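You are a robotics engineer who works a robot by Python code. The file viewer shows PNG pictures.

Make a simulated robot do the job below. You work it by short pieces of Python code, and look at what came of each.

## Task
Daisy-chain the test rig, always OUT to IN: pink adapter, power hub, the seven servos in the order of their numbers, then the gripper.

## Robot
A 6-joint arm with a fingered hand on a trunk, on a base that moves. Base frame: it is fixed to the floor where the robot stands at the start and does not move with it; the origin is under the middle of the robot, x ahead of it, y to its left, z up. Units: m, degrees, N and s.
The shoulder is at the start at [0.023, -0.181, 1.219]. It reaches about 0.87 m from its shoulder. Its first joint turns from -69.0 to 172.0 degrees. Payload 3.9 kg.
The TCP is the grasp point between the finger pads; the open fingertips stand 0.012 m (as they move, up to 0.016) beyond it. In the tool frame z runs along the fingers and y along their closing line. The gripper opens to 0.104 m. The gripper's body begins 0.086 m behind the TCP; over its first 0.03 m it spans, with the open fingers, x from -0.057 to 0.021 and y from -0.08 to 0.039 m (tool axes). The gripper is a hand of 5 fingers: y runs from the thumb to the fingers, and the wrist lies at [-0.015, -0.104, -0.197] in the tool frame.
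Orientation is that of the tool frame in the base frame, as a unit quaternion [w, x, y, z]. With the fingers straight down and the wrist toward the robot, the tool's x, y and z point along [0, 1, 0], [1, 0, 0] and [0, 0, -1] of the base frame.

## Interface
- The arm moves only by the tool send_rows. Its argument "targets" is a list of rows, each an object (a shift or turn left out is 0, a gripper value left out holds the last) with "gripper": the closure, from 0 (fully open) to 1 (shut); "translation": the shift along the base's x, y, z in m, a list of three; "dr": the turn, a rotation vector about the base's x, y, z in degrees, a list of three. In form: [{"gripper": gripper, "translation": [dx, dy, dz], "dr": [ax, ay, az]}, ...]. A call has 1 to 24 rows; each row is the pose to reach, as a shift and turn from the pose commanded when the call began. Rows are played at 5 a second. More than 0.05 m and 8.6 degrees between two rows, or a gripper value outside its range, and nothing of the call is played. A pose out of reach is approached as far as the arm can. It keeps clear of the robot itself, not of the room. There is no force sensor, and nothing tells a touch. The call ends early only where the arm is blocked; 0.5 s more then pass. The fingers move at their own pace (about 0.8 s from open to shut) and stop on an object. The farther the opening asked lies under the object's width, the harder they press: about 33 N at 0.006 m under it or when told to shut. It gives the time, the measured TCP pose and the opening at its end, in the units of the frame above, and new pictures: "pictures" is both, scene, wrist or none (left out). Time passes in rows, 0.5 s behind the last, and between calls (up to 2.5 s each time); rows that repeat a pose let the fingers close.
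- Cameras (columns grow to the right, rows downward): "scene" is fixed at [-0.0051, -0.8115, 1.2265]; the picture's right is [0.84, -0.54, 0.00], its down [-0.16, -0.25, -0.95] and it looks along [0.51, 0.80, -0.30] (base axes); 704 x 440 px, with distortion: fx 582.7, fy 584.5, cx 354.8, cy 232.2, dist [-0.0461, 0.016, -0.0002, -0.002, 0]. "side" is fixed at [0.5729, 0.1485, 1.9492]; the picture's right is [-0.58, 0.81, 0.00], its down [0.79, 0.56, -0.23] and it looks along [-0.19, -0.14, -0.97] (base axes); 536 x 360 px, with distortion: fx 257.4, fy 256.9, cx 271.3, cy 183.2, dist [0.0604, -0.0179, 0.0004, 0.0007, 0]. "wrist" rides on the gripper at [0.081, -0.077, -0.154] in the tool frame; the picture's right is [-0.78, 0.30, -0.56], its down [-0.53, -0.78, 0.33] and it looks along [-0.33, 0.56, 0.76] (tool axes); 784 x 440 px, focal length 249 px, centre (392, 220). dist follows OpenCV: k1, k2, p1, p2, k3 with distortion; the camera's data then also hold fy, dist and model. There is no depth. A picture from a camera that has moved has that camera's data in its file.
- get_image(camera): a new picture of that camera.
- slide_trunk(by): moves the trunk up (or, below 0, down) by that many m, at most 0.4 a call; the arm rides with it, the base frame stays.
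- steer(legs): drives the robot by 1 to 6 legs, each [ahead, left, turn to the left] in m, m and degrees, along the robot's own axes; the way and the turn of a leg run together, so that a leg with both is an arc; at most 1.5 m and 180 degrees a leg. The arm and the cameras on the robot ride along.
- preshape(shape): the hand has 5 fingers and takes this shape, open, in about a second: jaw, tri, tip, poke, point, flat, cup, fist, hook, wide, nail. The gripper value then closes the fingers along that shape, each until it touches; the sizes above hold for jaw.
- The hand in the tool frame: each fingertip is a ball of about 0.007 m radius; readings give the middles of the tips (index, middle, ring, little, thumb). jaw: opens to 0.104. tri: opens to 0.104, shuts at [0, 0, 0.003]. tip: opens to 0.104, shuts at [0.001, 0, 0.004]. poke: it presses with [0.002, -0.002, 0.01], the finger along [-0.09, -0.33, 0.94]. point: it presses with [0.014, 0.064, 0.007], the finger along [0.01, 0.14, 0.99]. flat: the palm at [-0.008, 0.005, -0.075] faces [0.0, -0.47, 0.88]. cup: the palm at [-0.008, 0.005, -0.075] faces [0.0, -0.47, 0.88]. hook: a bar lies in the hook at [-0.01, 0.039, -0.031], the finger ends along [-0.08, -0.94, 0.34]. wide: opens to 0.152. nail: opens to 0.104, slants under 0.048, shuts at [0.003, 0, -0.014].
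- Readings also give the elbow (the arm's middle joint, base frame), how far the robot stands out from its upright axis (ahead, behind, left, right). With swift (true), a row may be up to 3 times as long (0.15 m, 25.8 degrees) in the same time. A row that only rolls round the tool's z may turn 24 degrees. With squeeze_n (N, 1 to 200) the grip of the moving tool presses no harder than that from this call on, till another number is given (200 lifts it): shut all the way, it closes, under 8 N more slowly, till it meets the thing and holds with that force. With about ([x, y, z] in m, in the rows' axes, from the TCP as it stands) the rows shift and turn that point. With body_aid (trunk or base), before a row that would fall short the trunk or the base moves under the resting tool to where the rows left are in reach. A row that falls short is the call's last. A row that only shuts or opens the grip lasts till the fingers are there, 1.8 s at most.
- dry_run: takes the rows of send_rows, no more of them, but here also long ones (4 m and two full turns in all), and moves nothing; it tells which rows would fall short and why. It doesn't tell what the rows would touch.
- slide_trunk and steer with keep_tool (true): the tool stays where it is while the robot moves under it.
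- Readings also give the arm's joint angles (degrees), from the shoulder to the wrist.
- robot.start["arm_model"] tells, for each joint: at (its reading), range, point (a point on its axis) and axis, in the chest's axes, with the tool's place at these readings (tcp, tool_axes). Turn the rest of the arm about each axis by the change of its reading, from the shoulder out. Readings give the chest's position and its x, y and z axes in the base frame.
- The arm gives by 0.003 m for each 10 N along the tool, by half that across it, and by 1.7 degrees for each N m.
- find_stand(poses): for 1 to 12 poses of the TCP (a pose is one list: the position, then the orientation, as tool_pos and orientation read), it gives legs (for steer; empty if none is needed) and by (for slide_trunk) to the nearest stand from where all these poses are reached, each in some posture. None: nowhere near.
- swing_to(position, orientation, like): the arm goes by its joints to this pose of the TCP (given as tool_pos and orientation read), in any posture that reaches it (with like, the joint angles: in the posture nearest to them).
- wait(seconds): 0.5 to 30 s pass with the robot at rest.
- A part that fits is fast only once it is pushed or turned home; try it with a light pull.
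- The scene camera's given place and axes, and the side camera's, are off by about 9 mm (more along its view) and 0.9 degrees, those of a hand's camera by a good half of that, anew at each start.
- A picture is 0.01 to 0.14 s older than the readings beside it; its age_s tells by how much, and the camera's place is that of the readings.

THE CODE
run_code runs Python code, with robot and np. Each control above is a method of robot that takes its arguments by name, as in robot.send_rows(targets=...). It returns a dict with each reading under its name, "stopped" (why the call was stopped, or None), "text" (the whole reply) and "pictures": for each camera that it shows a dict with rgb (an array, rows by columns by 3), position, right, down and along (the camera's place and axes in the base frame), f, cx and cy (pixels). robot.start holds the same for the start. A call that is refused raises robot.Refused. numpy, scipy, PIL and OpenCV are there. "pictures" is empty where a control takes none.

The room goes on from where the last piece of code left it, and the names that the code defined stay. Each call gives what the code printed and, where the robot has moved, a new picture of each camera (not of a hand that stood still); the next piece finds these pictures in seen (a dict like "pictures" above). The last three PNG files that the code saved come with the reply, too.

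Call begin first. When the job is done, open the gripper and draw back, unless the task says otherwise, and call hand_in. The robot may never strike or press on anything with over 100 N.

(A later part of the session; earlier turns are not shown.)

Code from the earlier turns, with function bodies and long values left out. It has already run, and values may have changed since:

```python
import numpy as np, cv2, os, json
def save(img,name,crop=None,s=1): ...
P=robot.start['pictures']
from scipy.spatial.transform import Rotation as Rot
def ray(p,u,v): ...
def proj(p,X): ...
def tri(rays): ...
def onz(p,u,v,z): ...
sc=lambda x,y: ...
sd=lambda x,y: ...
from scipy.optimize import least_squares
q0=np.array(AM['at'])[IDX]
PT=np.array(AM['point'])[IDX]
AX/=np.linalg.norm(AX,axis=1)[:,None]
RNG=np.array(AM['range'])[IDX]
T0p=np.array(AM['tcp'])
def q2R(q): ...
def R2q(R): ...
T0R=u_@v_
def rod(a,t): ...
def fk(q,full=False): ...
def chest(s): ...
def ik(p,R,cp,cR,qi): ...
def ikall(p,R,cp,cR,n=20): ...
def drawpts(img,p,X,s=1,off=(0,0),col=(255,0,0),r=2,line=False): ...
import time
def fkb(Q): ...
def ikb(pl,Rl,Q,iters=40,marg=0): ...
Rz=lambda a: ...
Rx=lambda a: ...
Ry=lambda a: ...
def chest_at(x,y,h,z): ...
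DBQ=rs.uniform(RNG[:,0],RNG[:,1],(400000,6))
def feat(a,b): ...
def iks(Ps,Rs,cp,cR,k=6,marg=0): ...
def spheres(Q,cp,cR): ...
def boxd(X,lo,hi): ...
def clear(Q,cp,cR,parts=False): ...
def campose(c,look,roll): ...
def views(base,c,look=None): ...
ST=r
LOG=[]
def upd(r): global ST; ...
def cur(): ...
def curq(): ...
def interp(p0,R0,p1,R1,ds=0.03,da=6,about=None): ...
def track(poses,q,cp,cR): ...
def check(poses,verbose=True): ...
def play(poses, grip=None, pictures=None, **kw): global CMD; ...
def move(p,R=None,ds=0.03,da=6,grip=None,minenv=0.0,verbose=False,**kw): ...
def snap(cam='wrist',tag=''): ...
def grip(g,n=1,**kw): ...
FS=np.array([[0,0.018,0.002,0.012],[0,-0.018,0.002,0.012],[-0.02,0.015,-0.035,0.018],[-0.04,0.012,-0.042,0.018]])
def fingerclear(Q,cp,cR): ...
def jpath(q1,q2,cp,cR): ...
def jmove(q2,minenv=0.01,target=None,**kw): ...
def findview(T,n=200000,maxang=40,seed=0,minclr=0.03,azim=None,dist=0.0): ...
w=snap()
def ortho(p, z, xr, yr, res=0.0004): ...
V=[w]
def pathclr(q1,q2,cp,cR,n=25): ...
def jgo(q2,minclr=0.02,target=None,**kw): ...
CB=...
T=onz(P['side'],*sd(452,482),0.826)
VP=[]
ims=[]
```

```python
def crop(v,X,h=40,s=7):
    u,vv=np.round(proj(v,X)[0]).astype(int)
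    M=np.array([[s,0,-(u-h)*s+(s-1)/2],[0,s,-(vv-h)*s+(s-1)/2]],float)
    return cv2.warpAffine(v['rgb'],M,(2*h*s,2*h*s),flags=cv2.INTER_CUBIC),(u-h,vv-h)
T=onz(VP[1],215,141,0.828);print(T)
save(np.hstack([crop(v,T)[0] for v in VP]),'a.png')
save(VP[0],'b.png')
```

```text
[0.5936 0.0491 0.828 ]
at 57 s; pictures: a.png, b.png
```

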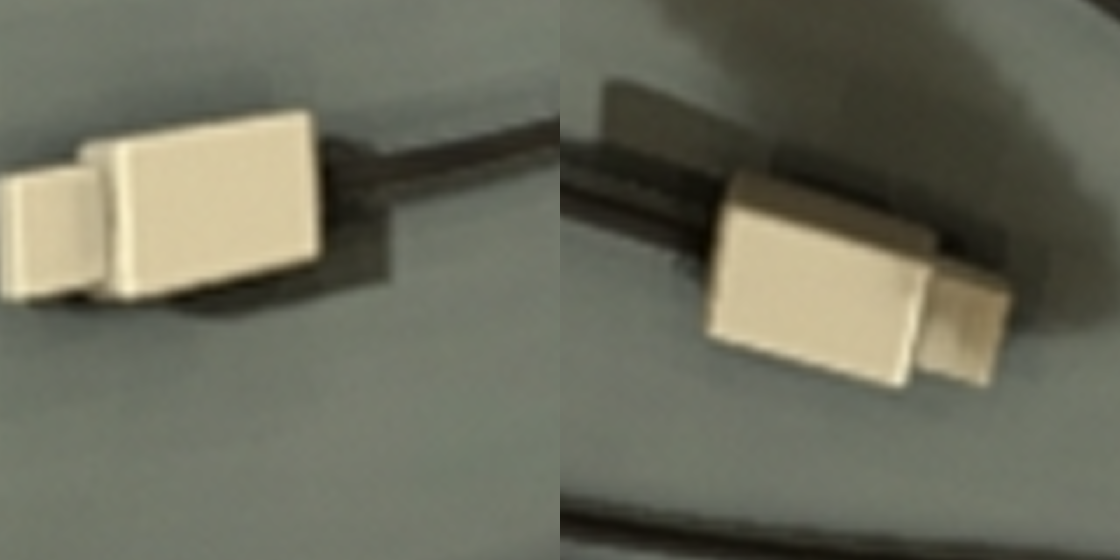

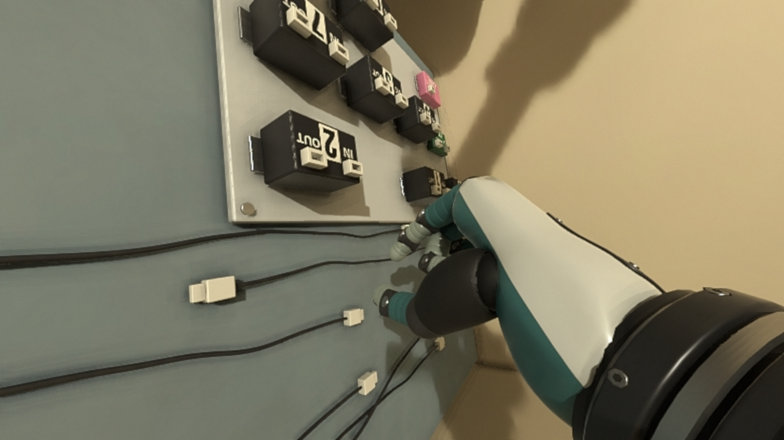

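```python
def camT(p):
    R=np.array([p['right'],p['down'],p['along']]).T;u,s,v=np.linalg.svd(R);return np.array(p['position'],float),u@v
ms=[];Rs_=[]
for p in LOG:
    c,Rc=camT(p);tp,tR=p['tool'];ms.append((c-tp)@tR);Rs_.append(tR.T@Rc)
ms=np.array(ms);print(ms.mean(0),ms.std(0));rm=Rot.from_matrix(np.array(Rs_)).mean();print(rm.as_matrix(),np.degrees((Rot.from_matrix(np.array(Rs_))*rm.inv()).magnitude()))
CAMp=ms.mean(0);CAMR=rm.as_matrix()
obs=[]
def addo(v,d,off=0):
    for k,(c,r) in d.items():
        obs.append((v,k,proj(v,np.array([0.56-r*0.0006,0.46-(c-off)*0.0006,0.872]))[0]))
addo(V[0],{'4O':(168,78),'1I':(253,80),'1O':(305,81),'HI':(139,219),'HO':(186,221),'5I':(249,220),'5O':(302,221),'3I':(387,223),'LO':(181,346)})
addo(V[1],{'4I':(807,86),'4O':(861,88),'1O':(1002,91),'HI':(820,235),'HO':(869,236),'5I':(942,230),'5O':(997,231),'LO':(865,364)},701)
addo(V[2],{'4I':(108,61),'4O':(161,62),'1I':(246,63),'1O':(299,65),'HI':(125,186),'HO':(173,187),'5I':(242,203),'5O':(295,205),'3I':(380,207),'LO':(168,313)})
addo(V[3],{'1I':(960,81),'1O':(1014,83),'2I':(1241,89),'2O':(1296,90),'HI':(852,223),'HO':(900,225),'5I':(957,223),'5O':(1011,225),'3I':(1096,227),'3O':(1151,228),'7I':(1236,230),'LO':(894,352),'6I':(1092,368),'6O':(1146,369)},701)
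addo(V[4],{'2I':(555,88),'2O':(608,89),'3O':(469,223),'7I':(551,225),'7O':(604,226),'GI':(548,364)})
addo(V[5],{'7I':(1246,242),'7O':(1300,243),'6I':(1100,380),'6O':(1155,382),'GI':(1241,384)},701)
for k,uv in {'2O':(313,157),'2I':(354,168)}.items(): obs.append((VP[0],k,np.array(uv,float)))
for k,uv in {'2O':(82,285),'7O':(90,376)}.items(): obs.append((VP[1],k,np.array(uv,float)))
for k,(u,v) in {'LO':(279,153),'HI':(476,103),'HO':(477,149),'4I':(634,92),'4O':(638,135),'5I':(479,218),'5O':(482,272),'1I':(646,207),'1O':(651,254),'3I':(486,360),'3O':(489,418),'7I':(494,515),'7O':(497,580),'2I':(673,469),'2O':(679,526),'6I':(263,395),'6O':(261,463),'GI':(260,575)}.items():
    obs.append((LOG[0],k,np.array([20+(u-1)/3,160+(v-1)/3])))
keys=sorted({o[1] for o in obs})
X0=np.array([tri([ray(v,*uv) for v,kk,uv in obs if kk==k])[0] for k in keys])
def corr(p,he,f=None):
    c,Rc=camT(p);c2=c+Rc@he[:3];R2=Rc@Rot.from_rotvec(he[3:6]).as_matrix()
    q=dict(p);q.update(position=c2,right=R2[:,0],down=R2[:,1],along=R2[:,2],cx=391.5,cy=219.5)
    if f:q['f']=f
    return q
def res(x):
    X=x[7:].reshape(-1,3);cache={}
    out=[]
    for v,k,uv in obs:
        if id(v) not in cache: cache[id(v)]=corr(v,x[:6],249.3+x[6])
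        out.append(proj(cache[id(v)],X[keys.index(k)])[0]-uv)
    return np.r_[np.ravel(out),x[:3]/0.01,x[3:6]/0.02,x[6]/1.0]
s=least_squares(res,np.r_[np.zeros(7),X0.ravel()],x_scale=np.r_[[.001]*3,[.005]*3,1,[.001]*X0.size])
print(s.x[:3],np.degrees(s.x[3:6]),s.x[6],np.sqrt(np.mean(s.fun**2)))
SK=dict(zip(keys,s.x[7:].reshape(-1,3)))
for k in keys:print(k,SK[k])
rr=s.fun[:-7].reshape(-1,2)
for v in V+VP+[LOG[0]]:
    m=[i for i,o in enumerate(obs) if o[0] is v];print(rr[m].mean(0),rr[m].std(0))
HE=s.x[:6].copy()
```

```text
[ 0.0805 -0.0771 -0.1546] [0.0008 0.0009 0.0008]
[[-0.7757 -0.535  -0.3348]
 [ 0.2959 -0.7769  0.5558]
 [-0.5574  0.3321  0.7609]] [0.1051 0.0133 0.01   0.01   0.0116 0.1062 0.132  0.0757 0.1875 0.1805 0.1156 0.1176 0.1529]
[-0.0026 -0.003  -0.0011] [0.1965 0.108  0.2431] 1.1870535956379433 0.7625262262992534
1I [0.5196 0.3185 0.8503]
1O [0.518  0.2827 0.8509]
2I [0.5152 0.132  0.8467]
2O [0.5132 0.0953 0.849 ]
3I [0.4228 0.2281 0.8516]
3O [0.4215 0.1923 0.8458]
4I [0.5212 0.4112 0.852 ]
4O [0.5206 0.3757 0.8507]
5I [0.4253 0.3213 0.8511]
5O [0.4243 0.2853 0.8516]
6I [0.3303 0.2298 0.8549]
6O [0.3271 0.1957 0.8472]
7I [0.4206 0.1349 0.8479]
7O [0.42   0.0977 0.8499]
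GI [0.3258 0.137  0.8483]
HI [0.4282 0.4139 0.8294]
HO [0.427  0.3783 0.8292]
LO [0.3342 0.3809 0.8317]
[ 0.5718 -1.2649] [0.3139 0.4198]
[0.0522 0.2798] [0.249  0.4698]
[0.0172 1.0895] [0.1327 0.5908]
[-0.1472  0.3508] [0.5765 0.3896]
[-0.1876 -0.0917] [0.4417 0.6517]
[-0.3149  0.5266] [0.7596 0.2463]
[ 1.3277 -1.3056] [1.7635 0.8161]
[-0.7793 -2.0567] [0.4995 1.3038]
[-0.013  -0.1179] [0.4052 0.2442]
at 57 s; pictures: none, as the robot has not moved
```

```python
def C(p): return corr(p,HE,250.0)
W0=dict(P['wrist'])
print('plug G',tri([ray(C(VP[0]),220,289),ray(C(VP[1]),211,141),ray(C(LOG[0]),20+788/3,160+548/3)]))
print('screw',tri([ray(C(VP[0]),249,208),ray(C(VP[1]),165,201),ray(C(LOG[0]),20+716/3,160+549/3)]))
print('screw',tri([ray(C(V[0]),283,103),ray(C(V[1]),118,146),ray(C(LOG[0]),20+177/3,160+77/3)]))
for zt in (0.795,0.80,0.805):
  print(zt,'corner FL',onz(C(LOG[0]),20+65/3,160+28/3,zt),onz(C(V[0]),290,71,zt),onz(C(V[1]),56,97,zt),'BL',onz(C(LOG[0]),20+955/3,160+55/3,zt),onz(C(V[0]),436,429,zt),'BR',onz(C(W0),318,154,zt),onz(C(VP[1]),655,88,zt),'FR',onz(C(W0),117,414,zt))
save(ortho(C(LOG[0]),0.805,(0.2,0.85),(-0.1,0.52),0.0007),'a.png')
save(np.hstack([ortho(C(W0),0.805,(0.2,0.85),(-0.4,0.1),0.001),ortho(C(VP[1]),0.805,(0.2,0.85),(-0.4,0.2),0.001)]),'b.png')
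```

```text
plug G (array([0.585 , 0.053 , 0.8031]), [np.float64(0.0007580953274745208), np.float64(0.0006747523495483305), np.float64(0.0007920416374957359)])
screw (array([0.5384, 0.0711, 0.8071]), [np.float64(0.0012946678377061837), np.float64(0.0008796350755104789), np.float64(0.002083324276416417)])
screw (array([0.2872, 0.4438, 0.8084]), [np.float64(0.00024104497969362556), np.float64(0.00021950353828851819), np.float64(0.00037243363985854704)])
0.795 corner FL [0.2395 0.483  0.795 ] [0.2383 0.4891 0.795 ] [0.2389 0.4843 0.795 ] BL [0.8298 0.4755 0.795 ] [0.8179 0.4708 0.795 ] BR [ 0.7988 -0.347   0.795 ] [ 0.8008 -0.3682  0.795 ] FR [ 0.2159 -0.3345  0.795 ]
0.8 corner FL [0.2411 0.4803 0.8   ] [0.2416 0.484  0.8   ] [0.2411 0.4808 0.8   ] BL [0.827  0.4729 0.8   ] [0.8097 0.466  0.8   ] BR [ 0.7947 -0.3473  0.8   ] [ 0.797  -0.3566  0.8   ] FR [ 0.2171 -0.3349  0.8   ]
0.805 corner FL [0.2427 0.4776 0.805 ] [0.245  0.4788 0.805 ] [0.2434 0.4772 0.805 ] BL [0.8242 0.4703 0.805 ] [0.8016 0.4613 0.805 ] BR [ 0.7907 -0.3475  0.805 ] [ 0.7933 -0.345   0.805 ] FR [ 0.2182 -0.3352  0.805 ]
at 57 s; pictures: a.png, b.png
```

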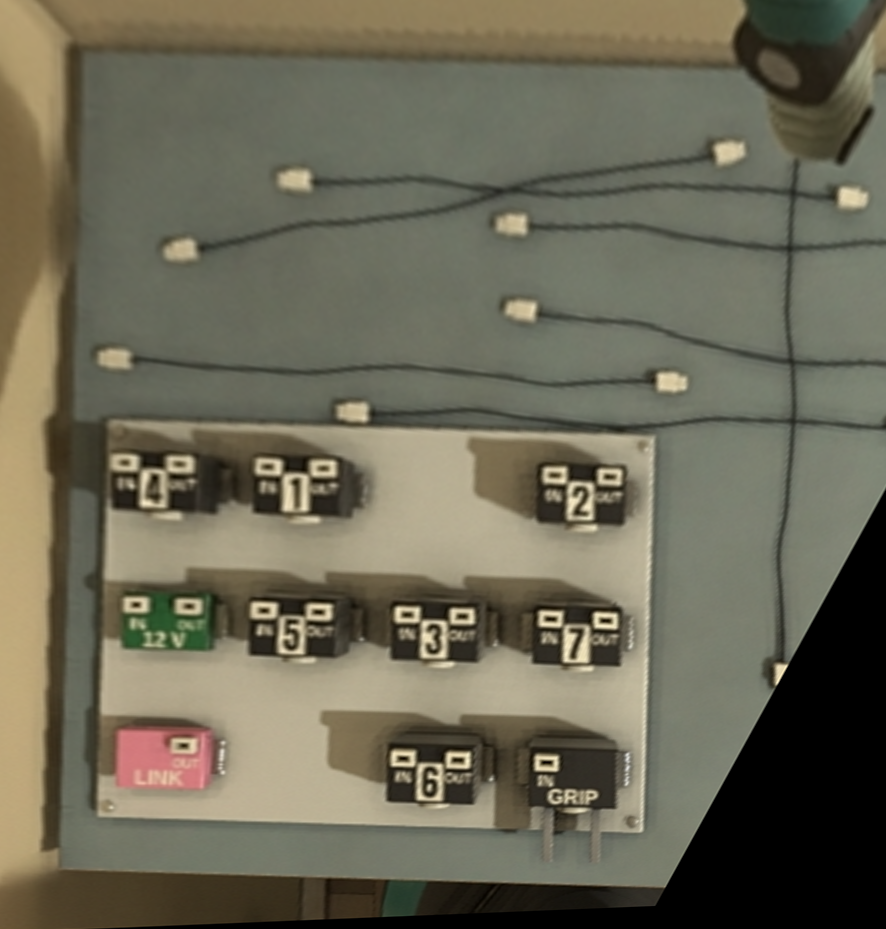

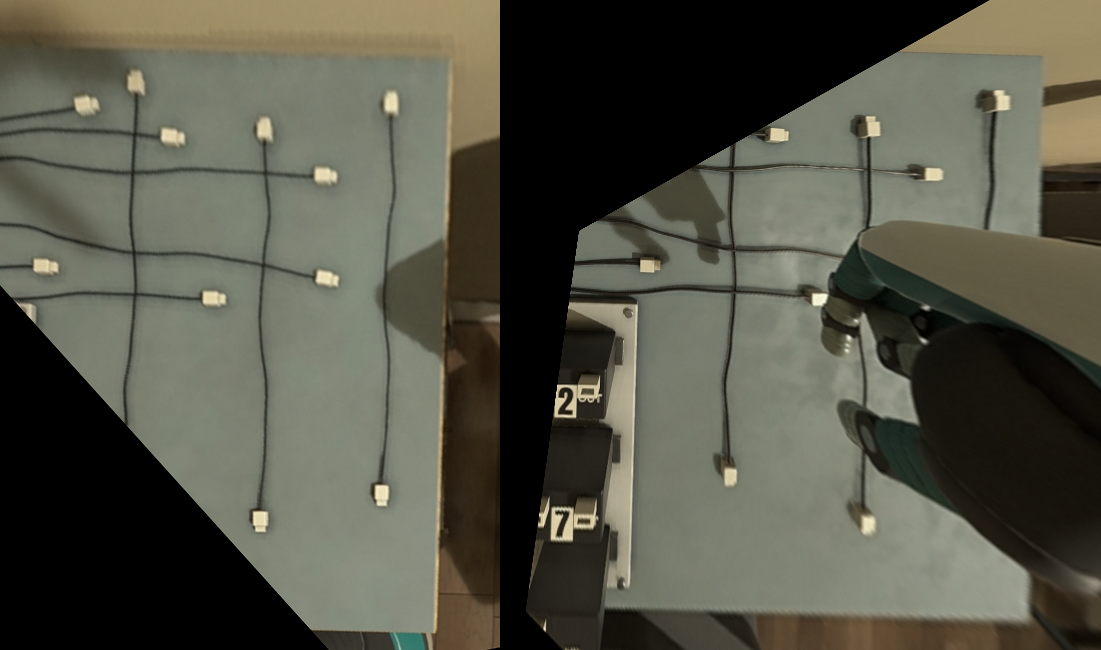

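```python
WALLX,WALLY=0.80,0.48;ZT=0.797;BY=-1.5
def clear(Q,cp,cR,parts=False):
    X,r=spheres(Q,cp,cR)
    env=np.minimum.reduce([WALLX-X[...,0],WALLY-X[...,1],boxd(X,np.array([0.215,-0.355,0]),np.array([0.82,0.5,ZT])),boxd(X,np.array([0.29,0.085,0]),np.array([0.53,0.43,0.852])),boxd(X,np.array([0.38,-0.95,0]),np.array([0.75,-0.40,1.0]))])-r
    Xl=(X-cp)@cR
    slf=np.minimum(boxd(Xl,np.array([-0.11,-0.09,-0.25]),np.array([0.13,0.12,0.42])),boxd(Xl,np.array([-0.17,-0.14,-1.2]),np.array([0.19,0.15,-0.21])))-r
    slf[:,0]=1
    if parts:return env,slf
    return env.min(1),slf.min(1)
def fingerclear(Q,cp,cR):
    a,b,_,_=fkb(Q);X=(a[:,None]+np.einsum('nij,kj->nki',b,FS[:,:3]))@cR.T+cp
    env=np.minimum.reduce([WALLX-X[...,0],WALLY-X[...,1],X[...,2]-ZT-0.008,boxd(X,np.array([0.29,0.085,0]),np.array([0.53,0.43,0.855]))])-FS[:,3]
    return env.min(1)
def Rins(s,beta):
    b=np.radians(beta);y=np.array([0,s,0.]);z=np.array([-np.sin(b),0,-np.cos(b)])
    return Rz(BY)@np.c_[np.cross(y,z),y,z]
def Rpick(yaw,alpha,sg):
    # nose direction yaw; sg=+1: camera side up ; -1: camera side down
    n=np.array([np.cos(np.radians(yaw)),np.sin(np.radians(yaw)),0]);a=np.radians(alpha)
    z=np.array([0,0,-np.cos(a)])+n*np.sin(a);x=sg*(n*np.cos(a)+np.array([0,0,np.sin(a)]))
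    return np.c_[x,np.cross(z,x),z]
def chest_at(x,y,h,z):
    pitch=np.interp(z,[1.219,1.331],[2.7,-0.13]) if z>1.219 else 2.7
    return np.array([x,y,0])+Rz(h)@np.array([np.interp(z,[1.219,1.331],[-0.017,-0.029]),-0.005,0])+[0,0,z],Rz(h)@Ry(pitch)
def reach(Ps,Rs,base,k=8,envm=0.003):
    cp,cR=chest_at(*base);Q,e=iks(Ps,Rs,cp,cR,k=k,marg=4)
    en,sl=clear(Q.reshape(-1,6),cp,cR);ok=(e<1e-3)&(en.reshape(e.shape)>envm)&(sl.reshape(e.shape)>0.0)&(np.abs(Q[...,4])>12)
    return ok,Q
order=['LO','HI','HO','1I','1O','2I','2O','3I','3O','4I','4O','5I','5O','6I','6O','7I','7O','GI']
cases=[(1,45),(1,-45),(-1,45),(-1,-45)]
Ps=np.array([SK[k]+[0,0,0.012] for c in cases for k in order]);Rs=np.array([Rins(*c) for c in cases for k in order])
bases=[(x,y,h,z) for x in (-0.15,0.0) for y in (-0.2,0,0.17) for h in (0,25,50,75,100) for z in (1.05,1.2,1.34)]
t=time.time();RES=np.array([reach(Ps,Rs,b)[0].any(1).reshape(4,18) for b in bases]);print(time.time()-t)
print(order)
for i,c in enumerate(cases):
    print(c,RES[:,i].sum(0))
    for j in np.argsort(-RES[:,i].sum(1))[:5]: print('   ',bases[j],RES[j,i].astype(int))
```

```text
12.072415590286255
['LO', 'HI', 'HO', '1I', '1O', '2I', '2O', '3I', '3O', '4I', '4O', '5I', '5O', '6I', '6O', '7I', '7O', 'GI']
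(1, 45) [ 0  0  0 12 15 16 17 23 22  7 11 23 24 30 29 26 23 29]
    (0.0, 0.17, 50, 1.34) [0 0 0 1 1 1 1 1 1 0 0 1 1 1 1 1 1 1]
    (0.0, 0, 50, 1.2) [0 0 0 1 1 1 1 1 1 0 0 1 1 1 1 1 1 1]
    (0.0, 0, 75, 1.34) [0 0 0 0 1 1 1 1 1 0 0 1 1 1 1 1 1 1]
    (0.0, -0.2, 100, 1.34) [0 0 0 0 0 1 1 1 1 0 0 1 1 1 1 1 1 1]
    (0.0, 0, 50, 1.34) [0 0 0 0 0 1 1 1 1 0 0 1 1 1 1 1 1 1]
(1, -45) [14 21 21 23 22 27 30 19 18 22 26 19 20 11  8 16 17  9]
    (-0.15, 0, 75, 1.34) [0 1 1 1 1 1 1 1 1 1 1 1 1 1 1 1 1 1]
    (-0.15, -0.2, 100, 1.34) [1 0 1 1 1 1 1 1 1 0 0 1 1 1 1 1 1 1]
    (0.0, -0.2, 100, 1.34) [0 1 1 1 1 1 1 1 1 1 1 1 1 0 0 1 1 1]
    (-0.15, -0.2, 75, 1.2) [1 1 1 1 1 1 1 1 1 0 0 1 1 0 0 1 1 1]
    (-0.15, 0.17, 25, 1.2) [0 0 0 1 1 1 1 1 1 0 1 0 1 1 1 1 1 1]
(-1, 45) [0 0 0 0 1 3 4 4 6 0 0 0 4 5 6 6 9 9]
    (0.0, 0, 100, 1.34) [0 0 0 0 0 1 1 1 1 0 0 0 0 1 1 1 1 1]
    (0.0, 0, 75, 1.05) [0 0 0 0 0 1 0 1 1 0 0 0 1 1 1 1 0 1]
    (0.0, 0.17, 50, 1.05) [0 0 0 0 0 1 1 0 1 0 0 0 0 0 1 1 1 1]
    (-0.15, 0.17, 100, 1.34) [0 0 0 0 0 0 0 1 1 0 0 0 0 1 0 1 1 0]
    (0.0, 0, 75, 1.2) [0 0 0 0 0 0 1 0 0 0 0 0 0 0 0 1 1 1]
(-1, -45) [ 0  0  0  0 11 17 20  6  8  0  0  0  6  5  5 11 10  4]
    (-0.15, 0.17, 50, 1.34) [0 0 0 0 1 1 1 1 1 0 0 0 0 0 0 1 1 1]
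    (-0.15, -0.2, 100, 1.05) [0 0 0 0 1 1 0 1 1 0 0 0 0 1 1 0 0 1]
    (-0.15, 0.17, 100, 1.34) [0 0 0 0 1 0 0 1 1 0 0 0 1 1 1 0 0 1]
    (-0.15, 0, 100, 1.34) [0 0 0 0 0 1 1 0 1 0 0 0 0 0 0 1 1 0]
    (-0.15, 0, 100, 1.2) [0 0 0 0 1 0 0 0 0 0 0 0 1 1 1 0 0 0]
at 57 s; pictures: none, as the robot has not moved
```

```python
def sols(p,R,k=16,base=None,envm=0.003):
    cp,cR=chest(ST) if base is None else chest_at(*base)
    Q,e=iks(p,R,cp,cR,k=k,marg=3);Q=Q[0];e=e[0];en,sl=clear(Q,cp,cR);out=[]
    for q,ee,a,b in zip(Q,e,en,sl):
        if ee<1e-3 and a>envm and b>-0.005 and not any(np.abs(q-o).max()<3 for o in out): out.append(q)
    return out
for p in [(0.3,-0.3,0.95),(0.35,-0.2,0.9),(0.25,-0.4,1.05),(0.4,-0.15,0.9)]:
    for yaw in (148,-32):
      for al in (45,0):
        print(p,yaw,al,[np.round(q) for q in sols(np.array(p),Rpick(yaw,al,1))])
```

```text
(0.3, -0.3, 0.95) 148 45 []
(0.3, -0.3, 0.95) 148 0 []
(0.3, -0.3, 0.95) -32 45 []
(0.3, -0.3, 0.95) -32 0 []
(0.35, -0.2, 0.9) 148 45 []
(0.35, -0.2, 0.9) 148 0 []
(0.35, -0.2, 0.9) -32 45 [array([ -50.,   69.,  118., -150.,  109.,   43.])]
(0.35, -0.2, 0.9) -32 0 []
(0.25, -0.4, 1.05) 148 45 []
(0.25, -0.4, 1.05) 148 0 []
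(0.25, -0.4, 1.05) -32 45 []
(0.25, -0.4, 1.05) -32 0 []
(0.4, -0.15, 0.9) 148 45 []
(0.4, -0.15, 0.9) 148 0 []
(0.4, -0.15, 0.9) -32 45 []
(0.4, -0.15, 0.9) -32 0 []
at 57 s; pictures: none, as the robot has not moved
```

```python
def rangestr(ok,yaws):
    if ok.all(): return 'all'
    if not ok.any(): return '-'
    n=len(ok);s=[]
    for i in range(n):
        if ok[i] and not ok[i-1]:
            j=i
            while ok[(j+1)%n]: j+=1
            s.append(f'{yaws[i]}..{yaws[j%n]}')
    return ','.join(s)
yaws=np.arange(-180,180,15)
def pickmap(base,al,sg,pts):
    Ps=np.array([[x,y,ZT+0.01] for x,y in pts for a in yaws]);Rs=np.array([Rpick(a,al,sg) for p in pts for a in yaws])
    ok=reach(Ps,Rs,base,k=6,envm=-0.012)[0].any(1).reshape(len(pts),-1)
    return [rangestr(o,yaws) for o in ok]
pts=[(0.6,0.43),(0.7,0.35),(0.62,0.2),(0.72,0.15),(0.6,0.0),(0.7,-0.1),(0.55,-0.2),(0.4,-0.05),(0.35,-0.2)]
print(pts)
Pi=np.array([SK[k]+[0,0,0.012] for k in order]);Ri=np.array([Rins(1,-48)]*18)
for base in [(-0.15,0,75,1.34),(-0.05,-0.1,75,1.3),(-0.05,0,60,1.25),(-0.05,0.1,50,1.33),(-0.05,0.1,50,1.15),(0,0.15,25,1.25),(0,0.1,0,1.25),(0,-0.2,90,1.3),(0,-0.2,50,1.25)]:
    print(base,'ins',''.join(str(int(x)) for x in reach(Pi,Ri,base)[0].any(1)))
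    print('   +',pickmap(base,42,1,pts));print('   v',pickmap(base,0,1,pts))
```

```text
[(0.6, 0.43), (0.7, 0.35), (0.62, 0.2), (0.72, 0.15), (0.6, 0.0), (0.7, -0.1), (0.55, -0.2), (0.4, -0.05), (0.35, -0.2)]
(-0.15, 0, 75, 1.34) ins 011111111111111111
   + ['-', '-', '-', '-', '60..90', '-', '-45..75', '-90..-90,-15..-15,60..60,120..165', '-120..0']
   v ['-', '-', '90..135', '-', '30..150', '-', '-15..45,120..135', '-150..75', '-']
(-0.05, -0.1, 75, 1.3) ins 010111101110011110
   + ['-', '-', '90..120', '30..30,75..105', '30..45,90..135', '60..105', '-75..15', '30..75,165..-120', '-150..-75,15..15']
   v ['-', '-', '60..-180', '90..135', '-30..135,165..-120', '15..105,150..165', '-135..0', '-105..-15,30..120', '0..30']
(-0.05, 0, 60, 1.25) ins 000011100000000110
   + ['60..60,90..120', '60..60', '75..135', '0..15,75..105', '45..150', '-15..30,60..105', '-45..0', '-180..-135,15..45', '-135..-75']
   v ['-', '-', '15..-165', '45..150', '-90..-90,30..105,165..-120', '15..90,120..165', '-135..-30', '-90..-60,30..90', '-']
(-0.05, 0.1, 50, 1.33) ins 000001100000000110
   + ['60..60', '-', '45..45,75..120', '15..30,75..90', '-45..-15,30..60,90..120', '0..45,75..75', '-60..-60,30..75', '-15..-150', '-30..-30,165..-60']
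   v ['-', '-', '30..-180', '75..120', '-15..-165', '30..120', '-60..75,120..-180', '-180..105', '-105..15']
(-0.05, 0.1, 50, 1.15) ins 000110010000000000
   + ['135..135', '15..30,90..120', '75..150', '-15..0,60..120', '-15..15,135..150', '-45..0,105..105', '-75..-60', '-150..-45', '-']
   v ['135..-180', '75..150', '75..-135', '15..165', '-165..-135,-15..45', '15..45,150..165', '-120..-75', '-', '-']
(0, 0.15, 25, 1.25) ins 000001101000000110
   + ['120..120', '30..90', '75..135', '0..30,75..105', '-60..-60,-30..135', '-30..90', '-45..30,60..60', '-15..-15,15..75,135..-180', '-30..-15,165..-180']
   v ['150..150', '-', '15..30,135..-165', '45..150', '-15..0,30..-135', '15..150', '-15..-150', '-180..-120,60..105', '-120..15']
(0, 0.1, 0, 1.25) ins 000000000000000000
   + ['-', '-', '105..105', '45..45', '90..120', '0..0,60..75', '-60..-60,0..0,45..75', '60..165', '30..105']
   v ['-', '-', '-', '-', '0..15,120..-180', '60..105', '-30..15,90..-180', '120..-165', '75..-165']
(0, -0.2, 90, 1.3) ins 011111111111100110
   + ['-', '-', '120..135', '75..75,105..105', '90..90,120..165', '-30..45,105..120', '-120..30', '-180..-105,45..90', '-120..-60']
   v ['-', '-', '60..-165', '75..165', '-150..90', '-180..-165,15..60', '-', '-90..0,60..135', '-15..45']
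(0, -0.2, 50, 1.25) ins 000100000000000000
   + ['-', '-', '45..60,105..120', '60..90', '-15..-15,45..45,75..150', '-15..75', '0..75', '120..-150', '75..90,165..165']
   v ['-', '-', '105..150', '-', '0..60,120..-135', '15..120,165..-180', '45..135,165..-150', '-165..-120', '-120..-120,135..-165']
at 57 s; pictures: none, as the robot has not moved
```

```python
def rotv(a,t,v):
    t=t[...,None];return v*np.cos(t)+np.cross(a,v)*np.sin(t)+a*(v@a)[...,None]*(1-np.cos(t))
def sp1(a,u,v):
    up=u-a*(u@a)[...,None];vp=v-a*(v@a)[...,None]
    return np.arctan2(np.cross(up,vp)@a,(up*vp).sum(-1))
SH=PT[1];WRt=(PT[4]-T0p)@T0R;HAt=AX[5]@T0R
G4=np.radians(np.arange(-165,166,5.)-q0[3])
W4=PT[3]+rotv(AX[3],G4,np.tile(PT[4]-PT[3],(len(G4),1)));A54=rotv(AX[3],G4,np.tile(AX[4],(len(G4),1)))
wrap=lambda x:(x+180)%360-180
def ikfull(pl,Rl,marg=3,refine=True):
    N=len(pl);W=pl+Rl@WRt-SH;H=Rl@HAt;d2=(W**2).sum(1)
    a=AX[2];u=W4-PT[2];v=SH-PT[2]
    up=u-np.outer(u@a,a);vp=v-a*(v@a);dp2=d2[:,None]-((u-v)@a)[None]**2
    th0=sp1(a,u,np.tile(v,(len(u),1)));c=((up**2).sum(1)+vp@vp-dp2)/(2*np.linalg.norm(up,axis=1)*np.linalg.norm(vp))
    outI=[];outQ=[]
    for se in (1,-1):
        t3=th0+se*np.arccos(np.clip(c,-1,1));q3=wrap(np.degrees(t3)+q0[2]);val=(np.abs(c)<=1)&(q3>-8)&(q3<154)
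        if not val.any(): continue
        Wp=PT[2]+rotv(a,t3,np.broadcast_to(u,(N,)+u.shape))-SH;A5=rotv(a,t3,np.broadcast_to(A54,(N,)+u.shape))
        w1,w2=AX[0],AX[1];k=w1@w2;Wb=np.broadcast_to(W[:,None],Wp.shape)
        al=(k*(Wp@w2)-Wb@w1)/(k*k-1);be=(k*(Wb@w1)-Wp@w2)/(k*k-1);cr=np.cross(w1,w2)
        g2=((Wp**2).sum(-1)-al**2-be**2-2*al*be*k)/(cr@cr)
        for ss in (1,-1):
            z=al[...,None]*w1+be[...,None]*w2+ss*np.sqrt(np.maximum(g2,0))[...,None]*cr
            t2=sp1(w2,Wp,z);t1=sp1(w1,z,Wb)
            f=(rotv(w1,t1,rotv(w2,t2,A5))*H[:,None]).sum(-1)-AX[4]@AX[5]
            q1=wrap(np.degrees(t1)+q0[0]-50)+50;q2=wrap(np.degrees(t2)+q0[1]-60)+60
            ok=val&(g2>=0)&(q1>-76)&(q1<180)&(q2>-33)&(q2<157)
            i,j=np.nonzero(ok[:,:-1]&ok[:,1:]&(f[:,:-1]*f[:,1:]<=0))
            if len(i)==0: continue
            s=f[i,j]/(f[i,j]-f[i,j+1]+1e-12);L=lambda A:A[i,j]*(1-s)+A[i,j+1]*s
            Q=np.c_[L(q1),L(q2),L(q3),np.degrees(G4[j])+q0[3]+5*s,np.full(len(i),q0[4]),np.full(len(i),q0[5])]
            _,b,_,_=fkb(Q);M=(b@T0R.T).transpose(0,2,1)@Rl[i]@T0R.T
            t5=sp1(AX[4],np.tile(AX[5],(len(i),1)),M@AX[5]);Q[:,4]=wrap(np.degrees(t5)+q0[4])
            t6=sp1(AX[5],np.tile(AX[4],(len(i),1)),rotv(AX[4],-t5,M@AX[4]));Q[:,5]=wrap(np.degrees(t6)+q0[5])
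            m=((Q>RNG[:,0]+marg)&(Q<RNG[:,1]-marg)).all(1)
            outI.append(i[m]);outQ.append(Q[m])
    if not outI: return np.zeros(0,int),np.zeros((0,6))
    I=np.concatenate(outI);Q=np.concatenate(outQ)
    if refine and len(I):
        Q,e=ikb(pl[I],Rl[I],Q,8);I=I[e<1e-3];Q=Q[e<1e-3]
    return I,Q
Qt=DBQ[:300];a,b,_,_=fkb(Qt);t=time.time();I,Q=ikfull(a,b,0);print(time.time()-t,np.mean([np.any(np.abs(Q[I==i]-Qt[i]).max(1)<2) if (I==i).any() else 0 for i in range(300)]))
def reach(Ps,Rs,base,k=0,envm=0.003,marg=4,slfm=0.0):
    cp,cR=chest_at(*base) if len(base)==4 else base
    Ps=np.atleast_2d(Ps);Rs=np.array(Rs).reshape(-1,3,3)
    I,Q=ikfull((Ps-cp)@cR,cR.T@Rs,marg,refine=False)
    ok=np.zeros((len(Ps),1),bool)
    if len(I):
        en,sl=clear(Q,cp,cR);m=(en>envm)&(sl>slfm)&(np.abs(Q[:,4])>10);I=I[m];Q=Q[m];ok[I]=True
    return ok,(I,Q)
print(pts)
for base in [(-0.15,0,75,1.34),(-0.05,-0.1,75,1.3),(-0.05,0,60,1.25),(-0.05,0.1,50,1.33),(-0.05,0.1,50,1.15),(0,0.15,25,1.25),(0,0.1,0,1.25),(0,-0.2,90,1.3),(0,-0.2,50,1.25)]:
    print(base,'ins',''.join(str(int(x)) for x in reach(Pi,Ri,base)[0].any(1)))
    print('   +',pickmap(base,42,1,pts));print('   v',pickmap(base,0,1,pts))
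```

```text
0.08861184120178223 0.9633333333333334
[(0.6, 0.43), (0.7, 0.35), (0.62, 0.2), (0.72, 0.15), (0.6, 0.0), (0.7, -0.1), (0.55, -0.2), (0.4, -0.05), (0.35, -0.2)]
(-0.15, 0, 75, 1.34) ins 011111111111111111
   + ['-', '-', '-', '-', '60..90', '-', '-45..75', '-90..-90,-15..-15,60..60,120..165', '-120..0']
   v ['-', '-', '90..135', '-', '30..150', '-', '-15..45,120..135', '-150..75', '-']
(-0.05, -0.1, 75, 1.3) ins 010111101110011110
   + ['-', '-', '90..120', '30..30,75..105', '30..45,90..135', '60..105', '-75..15', '30..75,165..-120', '-150..-75,15..15']
   v ['-', '-', '45..-180', '90..135', '-30..135,165..-135', '15..105,135..165', '-135..0', '-105..-15,30..120', '0..30']
(-0.05, 0, 60, 1.25) ins 000011100000000110
   + ['60..60,90..120', '60..60,90..90', '75..135', '0..15,75..105', '45..150', '-15..30,60..105', '-45..0', '-180..-135,30..45', '-135..-75']
   v ['-', '-', '15..-165', '60..150', '-90..-90,30..90,165..-120', '15..90,120..165', '-135..-30', '-90..-45,30..90', '-']
(-0.05, 0.1, 50, 1.33) ins 000001100000000110
   + ['60..60,90..90', '-', '45..45,75..120', '15..30,75..75', '-45..-15,30..60,90..120', '0..45,75..75', '-60..-60,30..75', '-15..-150', '-30..-30,165..-60']
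   v ['-', '-', '30..-180', '75..120', '-15..-165', '30..120', '-60..75,120..-180', '-180..105', '-105..15']
(-0.05, 0.1, 50, 1.15) ins 000110010000000000
   + ['135..135', '15..30,90..120', '75..150', '-15..0,60..120', '-15..15,135..150', '-45..0,105..105', '-75..-60', '-150..-45', '-']
   v ['135..-180', '75..150', '90..-135', '15..165', '-165..-135,-15..45', '15..45,150..165', '-120..-75', '-', '-']
(0, 0.15, 25, 1.25) ins 000001101000000110
   + ['120..120', '45..90', '75..135', '0..30,75..105', '-60..-60,-30..135', '-30..90', '-90..-90,-45..30,60..75', '-15..-15,15..75,105..-180', '-30..-15,165..-180']
   v ['150..150', '-', '15..30,135..-165', '45..150', '-15..0,30..-135', '15..135', '0..-150', '-180..-120,60..105', '-120..15']
(0, 0.1, 0, 1.25) ins 000000000000000000
   + ['-', '-', '105..105', '45..45', '90..105', '0..0,60..75', '-60..-60,0..0,45..75', '60..165', '30..105']
   v ['-', '-', '-', '-', '0..15,120..165', '60..105', '-30..15,90..-180', '120..-165', '75..-165']
(0, -0.2, 90, 1.3) ins 011111111111100110
   + ['-', '-', '120..135', '75..105', '90..90,120..165', '-30..45,105..120', '-120..30', '-180..-105,45..90', '-120..-60']
   v ['-', '-', '60..-165', '75..165', '-150..90', '-180..-165,15..60', '-', '-90..0,60..135', '-15..45']
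(0, -0.2, 50, 1.25) ins 000100000000000000
   + ['-', '-', '45..60,105..120', '60..90', '-15..-15,45..45,75..150', '-15..75', '-165..-165,15..75', '120..-150', '75..90,165..165']
   v ['-', '-', '105..150', '-', '15..60,120..-135', '15..120,165..-180', '45..-150', '165..-120', '-135..-120,135..165']
at 57 s; pictures: none, as the robot has not moved
```

```python
def overlay(cam,box,s):
    p=robot.get_image(camera=cam)['pictures'][cam];x0,y0,x1,y1=box
    img=cv2.resize(p['rgb'][y0:y1,x0:x1],None,fx=s,fy=s,interpolation=cv2.INTER_CUBIC)
    cp,cR=chest(ST);X,r=spheres(curq()[None],cp,cR);X=X[0]
    tp,tR=cur();X=np.r_[X,tp+FS[:,:3]@tR.T];r=np.r_[r,FS[:,3]]
    for x,rr in zip(X,r):
        u,v=(proj(p,x)[0]-[x0,y0])*s;d=(x-p['position'])@p['along']
        cv2.circle(img,(int(u),int(v)),int(rr/d*p['f']*s),(0,255,0),1)
    return img
save(overlay('scene',(150,0,520,300),3),'a.png');save(overlay('side',(180,20,380,280),4),'b.png')
print('caster',onz(P['side'],530/3,490/3,0.04),onz(P['side'],668/3,385/3,0.04),'seat',[onz(P['side'],u/3,v/3,0.47)[:2] for u,v in[(458,270),(640,290),(430,365)]],'arm',[onz(P['side'],u/3,v/3,0.66)[:2] for u,v in[(660,280),(640,388),(335,350)]])
print('leg',[onz(seen['scene'],180,330,z) for z in (0.55,0.6,0.65)])
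```

```text
caster [ 0.4931 -0.8057  0.04  ] [ 0.0551 -0.6994  0.04  ] seat [array([ 0.223 , -1.0283]), array([ 0.0339, -0.6901]), array([ 0.4222, -0.9298])] arm [array([ 0.0652, -0.5652]), array([ 0.2572, -0.4612]), array([ 0.5177, -0.9447])]
leg [array([0.3403, 0.5555, 0.55  ]), array([0.3147, 0.4545, 0.6   ]), array([0.2892, 0.3535, 0.65  ])]
at 57 s; pictures: a.png, b.png
```

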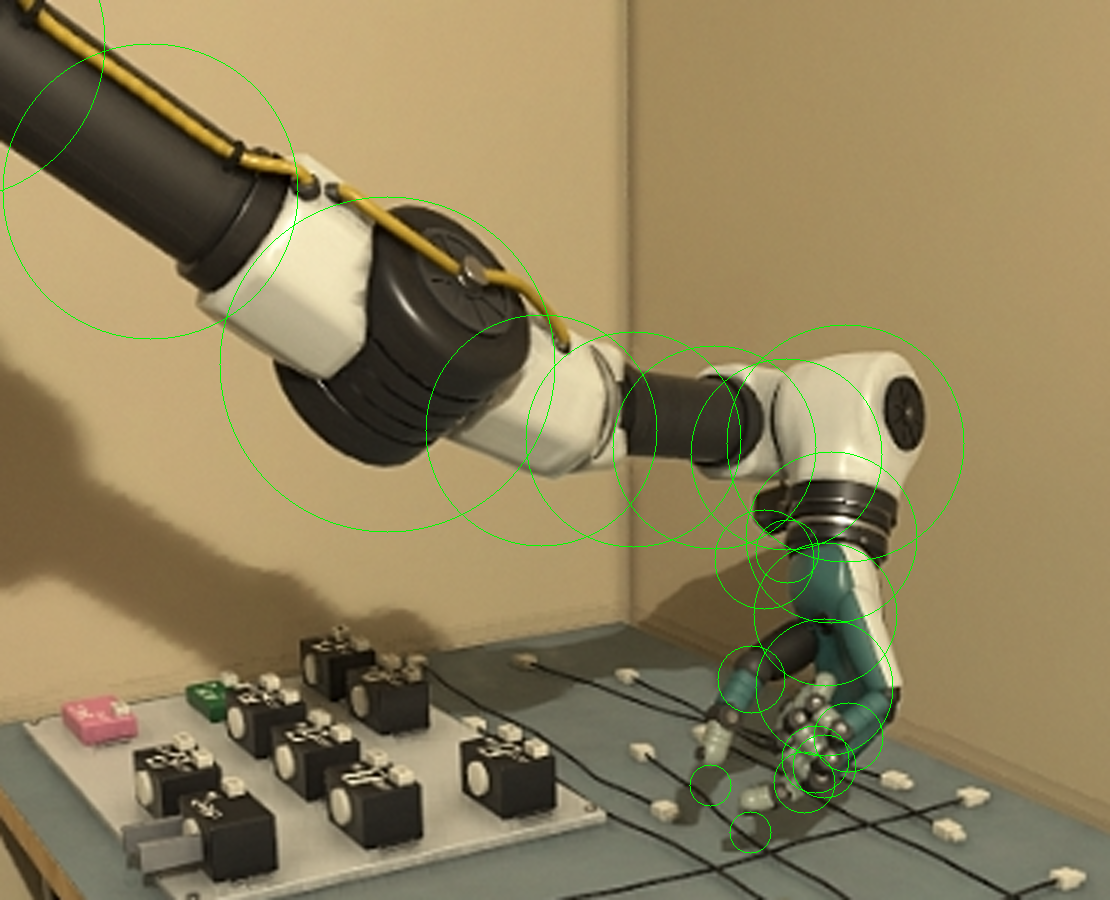

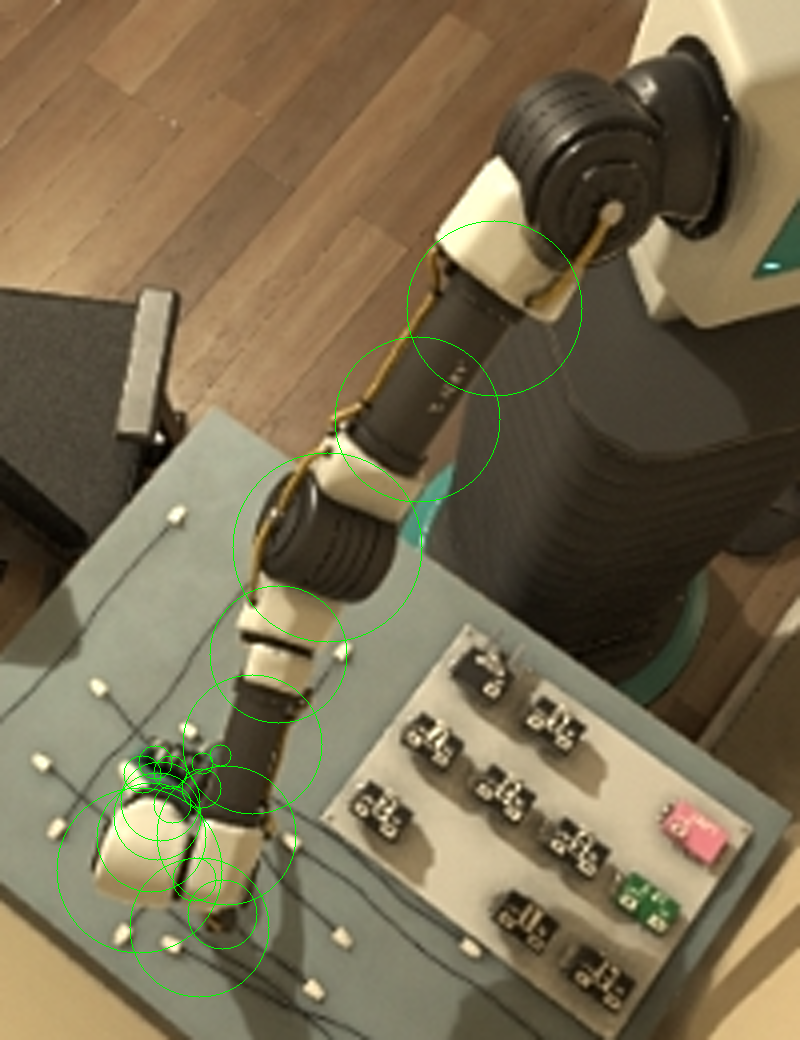

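```python
HS=np.array([[0.081,-0.077,-0.154,0.028],[0.04,-0.075,-0.15,0.018],[-0.015,-0.07,-0.15,0.045],[-0.015,-0.04,-0.115,0.038],[-0.015,-0.01,-0.085,0.038],[0.005,0.02,-0.06,0.018],[-0.04,0.015,-0.065,0.018],[0,-0.04,-0.06,0.018]])
def spheres(Q,cp,cR):
    a,b,pts,axs=fkb(Q)
    L=[];r=[]
    for s,rr in ((0.3,0.06),(0.55,0.05),(0.78,0.058),(1.0,0.07)): L.append(pts[:,1]*(1-s)+pts[:,2]*s); r.append(rr)
    for s,rr in ((0,0.048),(0.06,0.04),(0.12,0.035),(0.18,0.042),(0.235,0.052)): L.append(pts[:,3]+axs[:,3]*s); r.append(rr)
    L.append(pts[:,4]);r.append(0.06)
    for h in HS: L.append(a+b@h[:3]);r.append(h[3])
    return np.stack(L,1)@cR.T+cp,np.array(r)
COL=np.array([[0.175,0.11],[0.13,0.16],[-0.16,0.16],[-0.21,0.11],[-0.21,-0.11],[-0.16,-0.16],[0.13,-0.16],[0.175,-0.11]])
def baseclr(x,y,h):
    c=COL@Rz(h)[:2,:2].T+[x,y]
    d=[(0.227+0.026*c[:,1]-c[:,0]).min()]
    d.append(0.48-0.284-y);d.append(0.48-(y-0.32*np.sin(np.radians(h))))
    d.append(np.hypot(x-0.26,y+0.30)-0.284-0.04);d.append(np.hypot(x-0.28,y-0.44)-0.284-0.04)
    d.append(np.hypot(x+0.5,y-0.315)-0.284-0.16);d.append(x+0.72-0.33)
    for cx,cy in((0.05,-0.55),(0.15,-0.49),(0.25,-0.43),(0.03,-0.68)): d.append(np.hypot(x-cx,y-cy)-0.31)
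    return min(d)
print(baseclr(0,0,0),baseclr(-0.05,0.1,50))
rs=np.random.RandomState(2);BS=[]
while len(BS)<500:
    b=(rs.uniform(-0.33,0.05),rs.uniform(-0.3,0.18),rs.uniform(-20,125),rs.uniform(1.02,1.34))
    if baseclr(*b[:3])>0.02: BS.append(b)
BS=np.array(BS)
t=time.time()
Ri=np.array([Rins(1,-48)]*18)
INS=[reach(Pi,Ri,tuple(b),marg=8,slfm=0.01) for b in BS]
OKI=np.array([r[0][:,0] for r in INS]);print(time.time()-t);print(dict(zip(order,OKI.sum(0))))
for j in np.argsort(-OKI.sum(1))[:10]:
    I,Q=INS[j][1];print(np.round(BS[j],2),''.join(map(str,OKI[j].astype(int))),[(order[i],np.round(q).astype(int).tolist()) for i,q in zip(I,Q) if order[i] in('HI','2O','GI')])
```

```text
0.04914000000000002 0.054723370216395645
3.2953152656555176
{'LO': np.int64(86), 'HI': np.int64(75), 'HO': np.int64(83), '1I': np.int64(84), '1O': np.int64(87), '2I': np.int64(118), '2O': np.int64(122), '3I': np.int64(90), '3O': np.int64(90), '4I': np.int64(65), '4O': np.int64(68), '5I': np.int64(88), '5O': np.int64(85), '6I': np.int64(65), '6O': np.int64(58), '7I': np.int64(84), '7O': np.int64(98), 'GI': np.int64(38)}
[-0.13 -0.2  91.15  1.27] 111111011011111111 [('HI', [41, 20, 30, -39, -30, 6]), ('GI', [-23, 27, 114, -30, -62, 12])]
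[-0.18 -0.13 83.82  1.28] 111111011011111111 [('HI', [35, 19, 39, -31, -29, -4]), ('GI', [-30, 34, 114, -28, -53, 17])]
[-0.17 -0.04 68.22  1.28] 001111111111111111 [('2O', [-30, 57, 91, -21, -22, 29]), ('GI', [-27, 21, 118, -24, -44, -8])]
[-0.22 -0.06 57.75  1.13] 011111111011101111 [('HI', [51, -1, 53, -17, -46, -42]), ('2O', [6, 69, 87, -126, 36, 137]), ('2O', [5, 55, 103, 28, -48, -28]), ('GI', [2, 21, 130, 0, -75, -36]), ('2O', [-42, 108, 91, -26, -18, 81]), ('GI', [-46, 117, 128, -10, -56, 72])]
[-0.2  -0.09 75.99  1.33] 101111111001111111 [('2O', [-22, 50, 75, -23, -16, 28]), ('GI', [-24, 26, 103, -29, -40, 7])]
[-0.21 -0.05 74.84  1.26] 111111011111111001 [('HI', [29, 17, 59, -17, -36, -22]), ('GI', [-40, 49, 119, -27, -49, 29])]
[ -0.07  -0.17 104.81   1.32] 111110011111111101 [('HI', [13, 29, 58, -30, -44, 18]), ('GI', [-40, 23, 115, -43, -65, 34])]
[-0.22 -0.17 70.06  1.19] 101111111001111111 [('2O', [4, 66, 81, -142, 35, 152]), ('2O', [3, 50, 93, 15, -43, -18]), ('GI', [3, 18, 116, -12, -65, -27]), ('2O', [-57, 113, 83, -28, -26, 100])]
[-0.27 -0.1  57.29  1.1 ] 101111111001101111 [('2O', [28, 55, 72, -127, 47, 116]), ('2O', [26, 44, 89, 31, -56, -48]), ('GI', [16, 52, 113, -151, 67, 152]), ('GI', [15, 22, 120, 5, -77, -40]), ('GI', [-43, 126, 118, -5, -45, 77])]
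[-0.13 -0.27 89.76  1.22] 101111011001111111 [('GI', [-5, 23, 114, -24, -70, -4])]
at 57 s; pictures: none, as the robot has not moved
```

```python
pts=[(0.6,0.43),(0.7,0.35),(0.62,0.2),(0.72,0.15),(0.6,0.0),(0.7,-0.1),(0.55,-0.2),(0.4,-0.05),(0.35,-0.2)]
yaws=np.arange(-180,180,30)
t=time.time()
for al,sg in ((42,1),(42,-1),(0,1)):
    Ps=np.array([[x,y,ZT+0.01] for x,y in pts for a in yaws]);Rs=np.array([Rpick(a,al,sg) for p in pts for a in yaws])
    OK=np.array([reach(Ps,Rs,tuple(b),marg=6,slfm=0.005)[0][:,0] for b in BS[:300]])
    print(al,sg,yaws);print(OK.sum(0).reshape(len(pts),-1))
print(time.time()-t)
```

```text
42 1 [-180 -150 -120  -90  -60  -30    0   30   60   90  120  150]
[[  0   0   0   0   0   0   0   0   0  21  22  12]
 [  0   0   0   0   0   0   0  12  11  23  15   0]
 [  0   0   0   0   2   0   0   0   0  47  40  16]
 [  0   0   0   0   0   6  19  21  26  36  18   0]
 [  0   0   0   2  12   0  36  46  58  78  62  17]
 [  0   0   0   0   5  17  46  70  80  46   8   0]
 [  0   0   2  11  22  55  75  84 101   0   0   0]
 [ 53  22  10  11  15  22  46  60  50  84 107 100]
 [ 21  22  21  19  24  26  39  49  67  96   0   0]]
42 -1 [-180 -150 -120  -90  -60  -30    0   30   60   90  120  150]
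[[  0   0   0   0   0   0   0   0  16  10   0   0]
 [  0   0   0   0   0   0   0  21   9   0   0   0]
 [  0   2  13   0   0   0   0  45  23   5   0   0]
 [  0   0   9  18  29   0  36  28   0   0   0   0]
 [  2  11  29   0   0  67  82  83  34   4   0   0]
 [  0   0  21  40  55  78  63  22   0   0   0   0]
 [ 12  32  71  66  82 105 110   0   0   1   0   3]
 [ 14   0   0   0  52  49  87  93  98  46  17  11]
 [ 20  27  45  45  53  59  95  94   0  14  15  25]]
0 1 [-180 -150 -120  -90  -60  -30    0   30   60   90  120  150]
[[ 19   0   0   0   0   0   0   0   0   0   0  24]
 [ 10   0   0   0   0   0   0   0   0  18  17  14]
 [ 27  16   9   3   2   8  15  24  33  28  34  38]
 [  6   0   0   0   0   0   0  15  22  26  26  22]
 [ 43  23   8   5   5   8  21  52  66  67  70  76]
 [  6   0   0   0   0   0   0  37  46  59  50  30]
 [ 47  27  16  15  17  41  64  84  86  85 108  90]
 [103  76  41  23  28  23  32  52  55  51  59  96]
 [ 95  86  42  24  30  28  32  42  52  52  82 106]]
30.69285297393799
at 57 s; pictures: none, as the robot has not moved
```

```python
from scipy.ndimage import map_coordinates, gaussian_filter
def boxedges(lo,hi):
    E=[]
    for ax in range(3):
        o=[i for i in range(3) if i!=ax]
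        for s0 in (0,1):
            for s1 in (0,1):
                a=np.zeros(3);a[o[0]]=(lo,hi)[s0][o[0]];a[o[1]]=(lo,hi)[s1][o[1]];b=a.copy();a[ax]=lo[ax];b[ax]=hi[ax]
                n0=np.zeros(3);n0[o[0]]=2*s0-1;n1=np.zeros(3);n1[o[1]]=2*s1-1
                E.append((a,b,n0,n1))
    return E
def occl(X,c,boxes,sh=1e-4):
    D=c-X;o=np.zeros(len(X),bool)
    for lo,hi in boxes:
        with np.errstate(divide='ignore',invalid='ignore'):
            t1=(lo+sh-X)/D;t2=(hi-sh-X)/D
        tn=np.minimum(t1,t2).max(1);tf=np.maximum(t1,t2).min(1)
        o|=(tf>np.maximum(tn,1e-5))&(tn<1)
    return o
PD=np.array([0.015,0.012,0.009,0.007,0.009,0.004])
def plugboxes(d=None):
    d=PD if d is None else d
    return [(np.array([-d[0]/2,-d[1]/2,-d[2]/2]),np.array([d[0]/2,d[1]/2,d[2]/2])),(np.array([d[0]/2,-d[4]/2,-d[5]/2]),np.array([d[0]/2+d[3],d[4]/2,d[5]/2]))]
SS=np.linspace(0.15,0.85,7)
def samples(boxes):
    X=[];T=[];N0=[];N1=[]
    for lo,hi in boxes:
        for a,b,n0,n1 in boxedges(lo,hi):
            for s in SS: X.append(a+(b-a)*s);T.append(b-a);N0.append(n0);N1.append(n1)
    return map(np.array,(X,T,N0,N1))
def visible(boxes,cl):
    X,T,N0,N1=samples(boxes);D=cl-X;D/=np.linalg.norm(D,axis=1)[:,None]
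    f0=(D*N0).sum(1);f1=(D*N1).sum(1)
    vis=((f0>0)|(f1>0))&~occl(X,cl,boxes)
    return X,T,vis,f0,f1,N0,N1
def gray(v):
    if '_g' not in v: v['_g']=gaussian_filter(v['rgb'].astype(float)@[0.6,0.35,0.05],0.5)
    return v['_g']
def edgesearch(g,uv,nr,rng,pol=None):
    ts=np.arange(-rng-0.5,rng+0.51,0.25)
    pts=uv[:,None]+nr[:,None]*ts[None,:,None];tg=np.c_[-nr[:,1],nr[:,0]]
    pr=sum(map_coordinates(g,[pts[...,1]+k*tg[:,1:2],pts[...,0]+k*tg[:,0:1]],order=1,mode='nearest') for k in(-0.5,0,0.5))/3
    d=pr[:,4:]-pr[:,:-4];tt=ts[2:-2]
    sg=np.abs(d) if pol is None else np.where(pol[:,None]==0,np.abs(d),d*pol[:,None])
    sc=sg*np.exp(-0.5*(tt/(rng*1.0))**2);k=sc.argmax(1);ii=np.arange(len(uv))
    w=np.exp(-0.5*((tt[None]-tt[k][:,None])/0.7)**2)*np.maximum(sg-0.5*sg[ii,k][:,None],0)
    off=(w*tt).sum(1)/(w.sum(1)+1e-9);mag=sg[ii,k]*((k>0)&(k<len(tt)-1))
    return off,mag
def corresp(v,p,R,boxes,rng,maskfn=None):
    cl=(v['position']-p)@R;X,T,vis,f0,f1,N0,N1=visible(boxes,cl)
    idx=np.nonzero(vis)[0];Xw=p+X[idx]@R.T;uv=proj(v,Xw);tg=proj(v,Xw+0.01*T[idx]@R.T)-uv;L=np.linalg.norm(tg,axis=1)*100;tg/=np.linalg.norm(tg,axis=1)[:,None]
    nr=np.c_[-tg[:,1],tg[:,0]]
    out=proj(v,Xw+1e-4*(N0+N1)[idx]@R.T)-uv;nr*=np.sign((out*nr).sum(1)+1e-12)[:,None]
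    sil=(f0[idx]<=0)|(f1[idx]<=0)
    off,mag=edgesearch(gray(v),uv,nr,rng,np.where(sil,-1,0))
    w=np.clip((mag-8)/35,0,1)*np.sqrt(np.minimum(L/10,1.5))*np.where(sil,1,0.6)
    if maskfn is not None: w=w*maskfn(uv,Xw)
    return idx,uv+nr*off[:,None],nr,w
def drawplug(v,p,R,h=30,s=8,boxes=None,ctr=None,img=None,col=(255,0,0)):
    boxes=plugboxes() if boxes is None else boxes
    im,o=crop(v,p if ctr is None else ctr,h,s)
    if img is not None: im=img
    cl=(v['position']-p)@R
    for lo,hi in boxes:
        for a,b,n0,n1 in boxedges(lo,hi):
            X=a+(b-a)*np.linspace(0,1,14)[:,None];D=cl-X
            m=((D@n0>0)|(D@n1>0))&~occl(X,cl,boxes)
            if m.any(): drawpts(im,v,p+X[m]@R.T,s,o,col,1)
    return im
cv=[C(v) for v in VP]
x=np.r_[0.585,0.052,0.585,0.052,-92,-92,PD*1000]
def unp(x,i): return np.array([x[2*i],x[2*i+1],ZT+x[8]/2000]),Rz(x[4+i])
for i,(u,v) in enumerate([(220,289),(211,140)]): x[2*i:2*i+2]=onz(cv[i],u,v,ZT+0.009)[:2]
for rng in (3,2,1.5,1.5,1.2,1.2):
    cs=[corresp(cv[i],*unp(x,i),plugboxes(x[6:]/1000),rng) for i in range(2)]
    def f(x):
        X=list(samples(plugboxes(x[6:]/1000)))[0];o=[]
        for i,(idx,t,nr,w) in enumerate(cs):
            p,R=unp(x,i);o.append(w*((proj(cv[i],p+X[idx]@R.T)-t)*nr).sum(1))
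        return np.r_[np.concatenate(o),(x[6:]-PD*1000)*0.1]
    s=least_squares(f,x,loss='soft_l1',f_scale=0.3,x_scale=[1e-3]*4+[1]*8);x=s.x
print(x,np.std(s.fun))
save(np.hstack([drawplug(cv[i],*unp(x,i),h=35,boxes=plugboxes(x[6:]/1000)) for i in range(2)]),'a.png')
```

```text
[  0.5854   0.053    0.5837   0.0533 -92.4227 -92.8819  14.2418  12.1601   7.0485   6.5039   9.3809   0.8189] 0.1833411113671878
at 57 s; pictures: a.png
```

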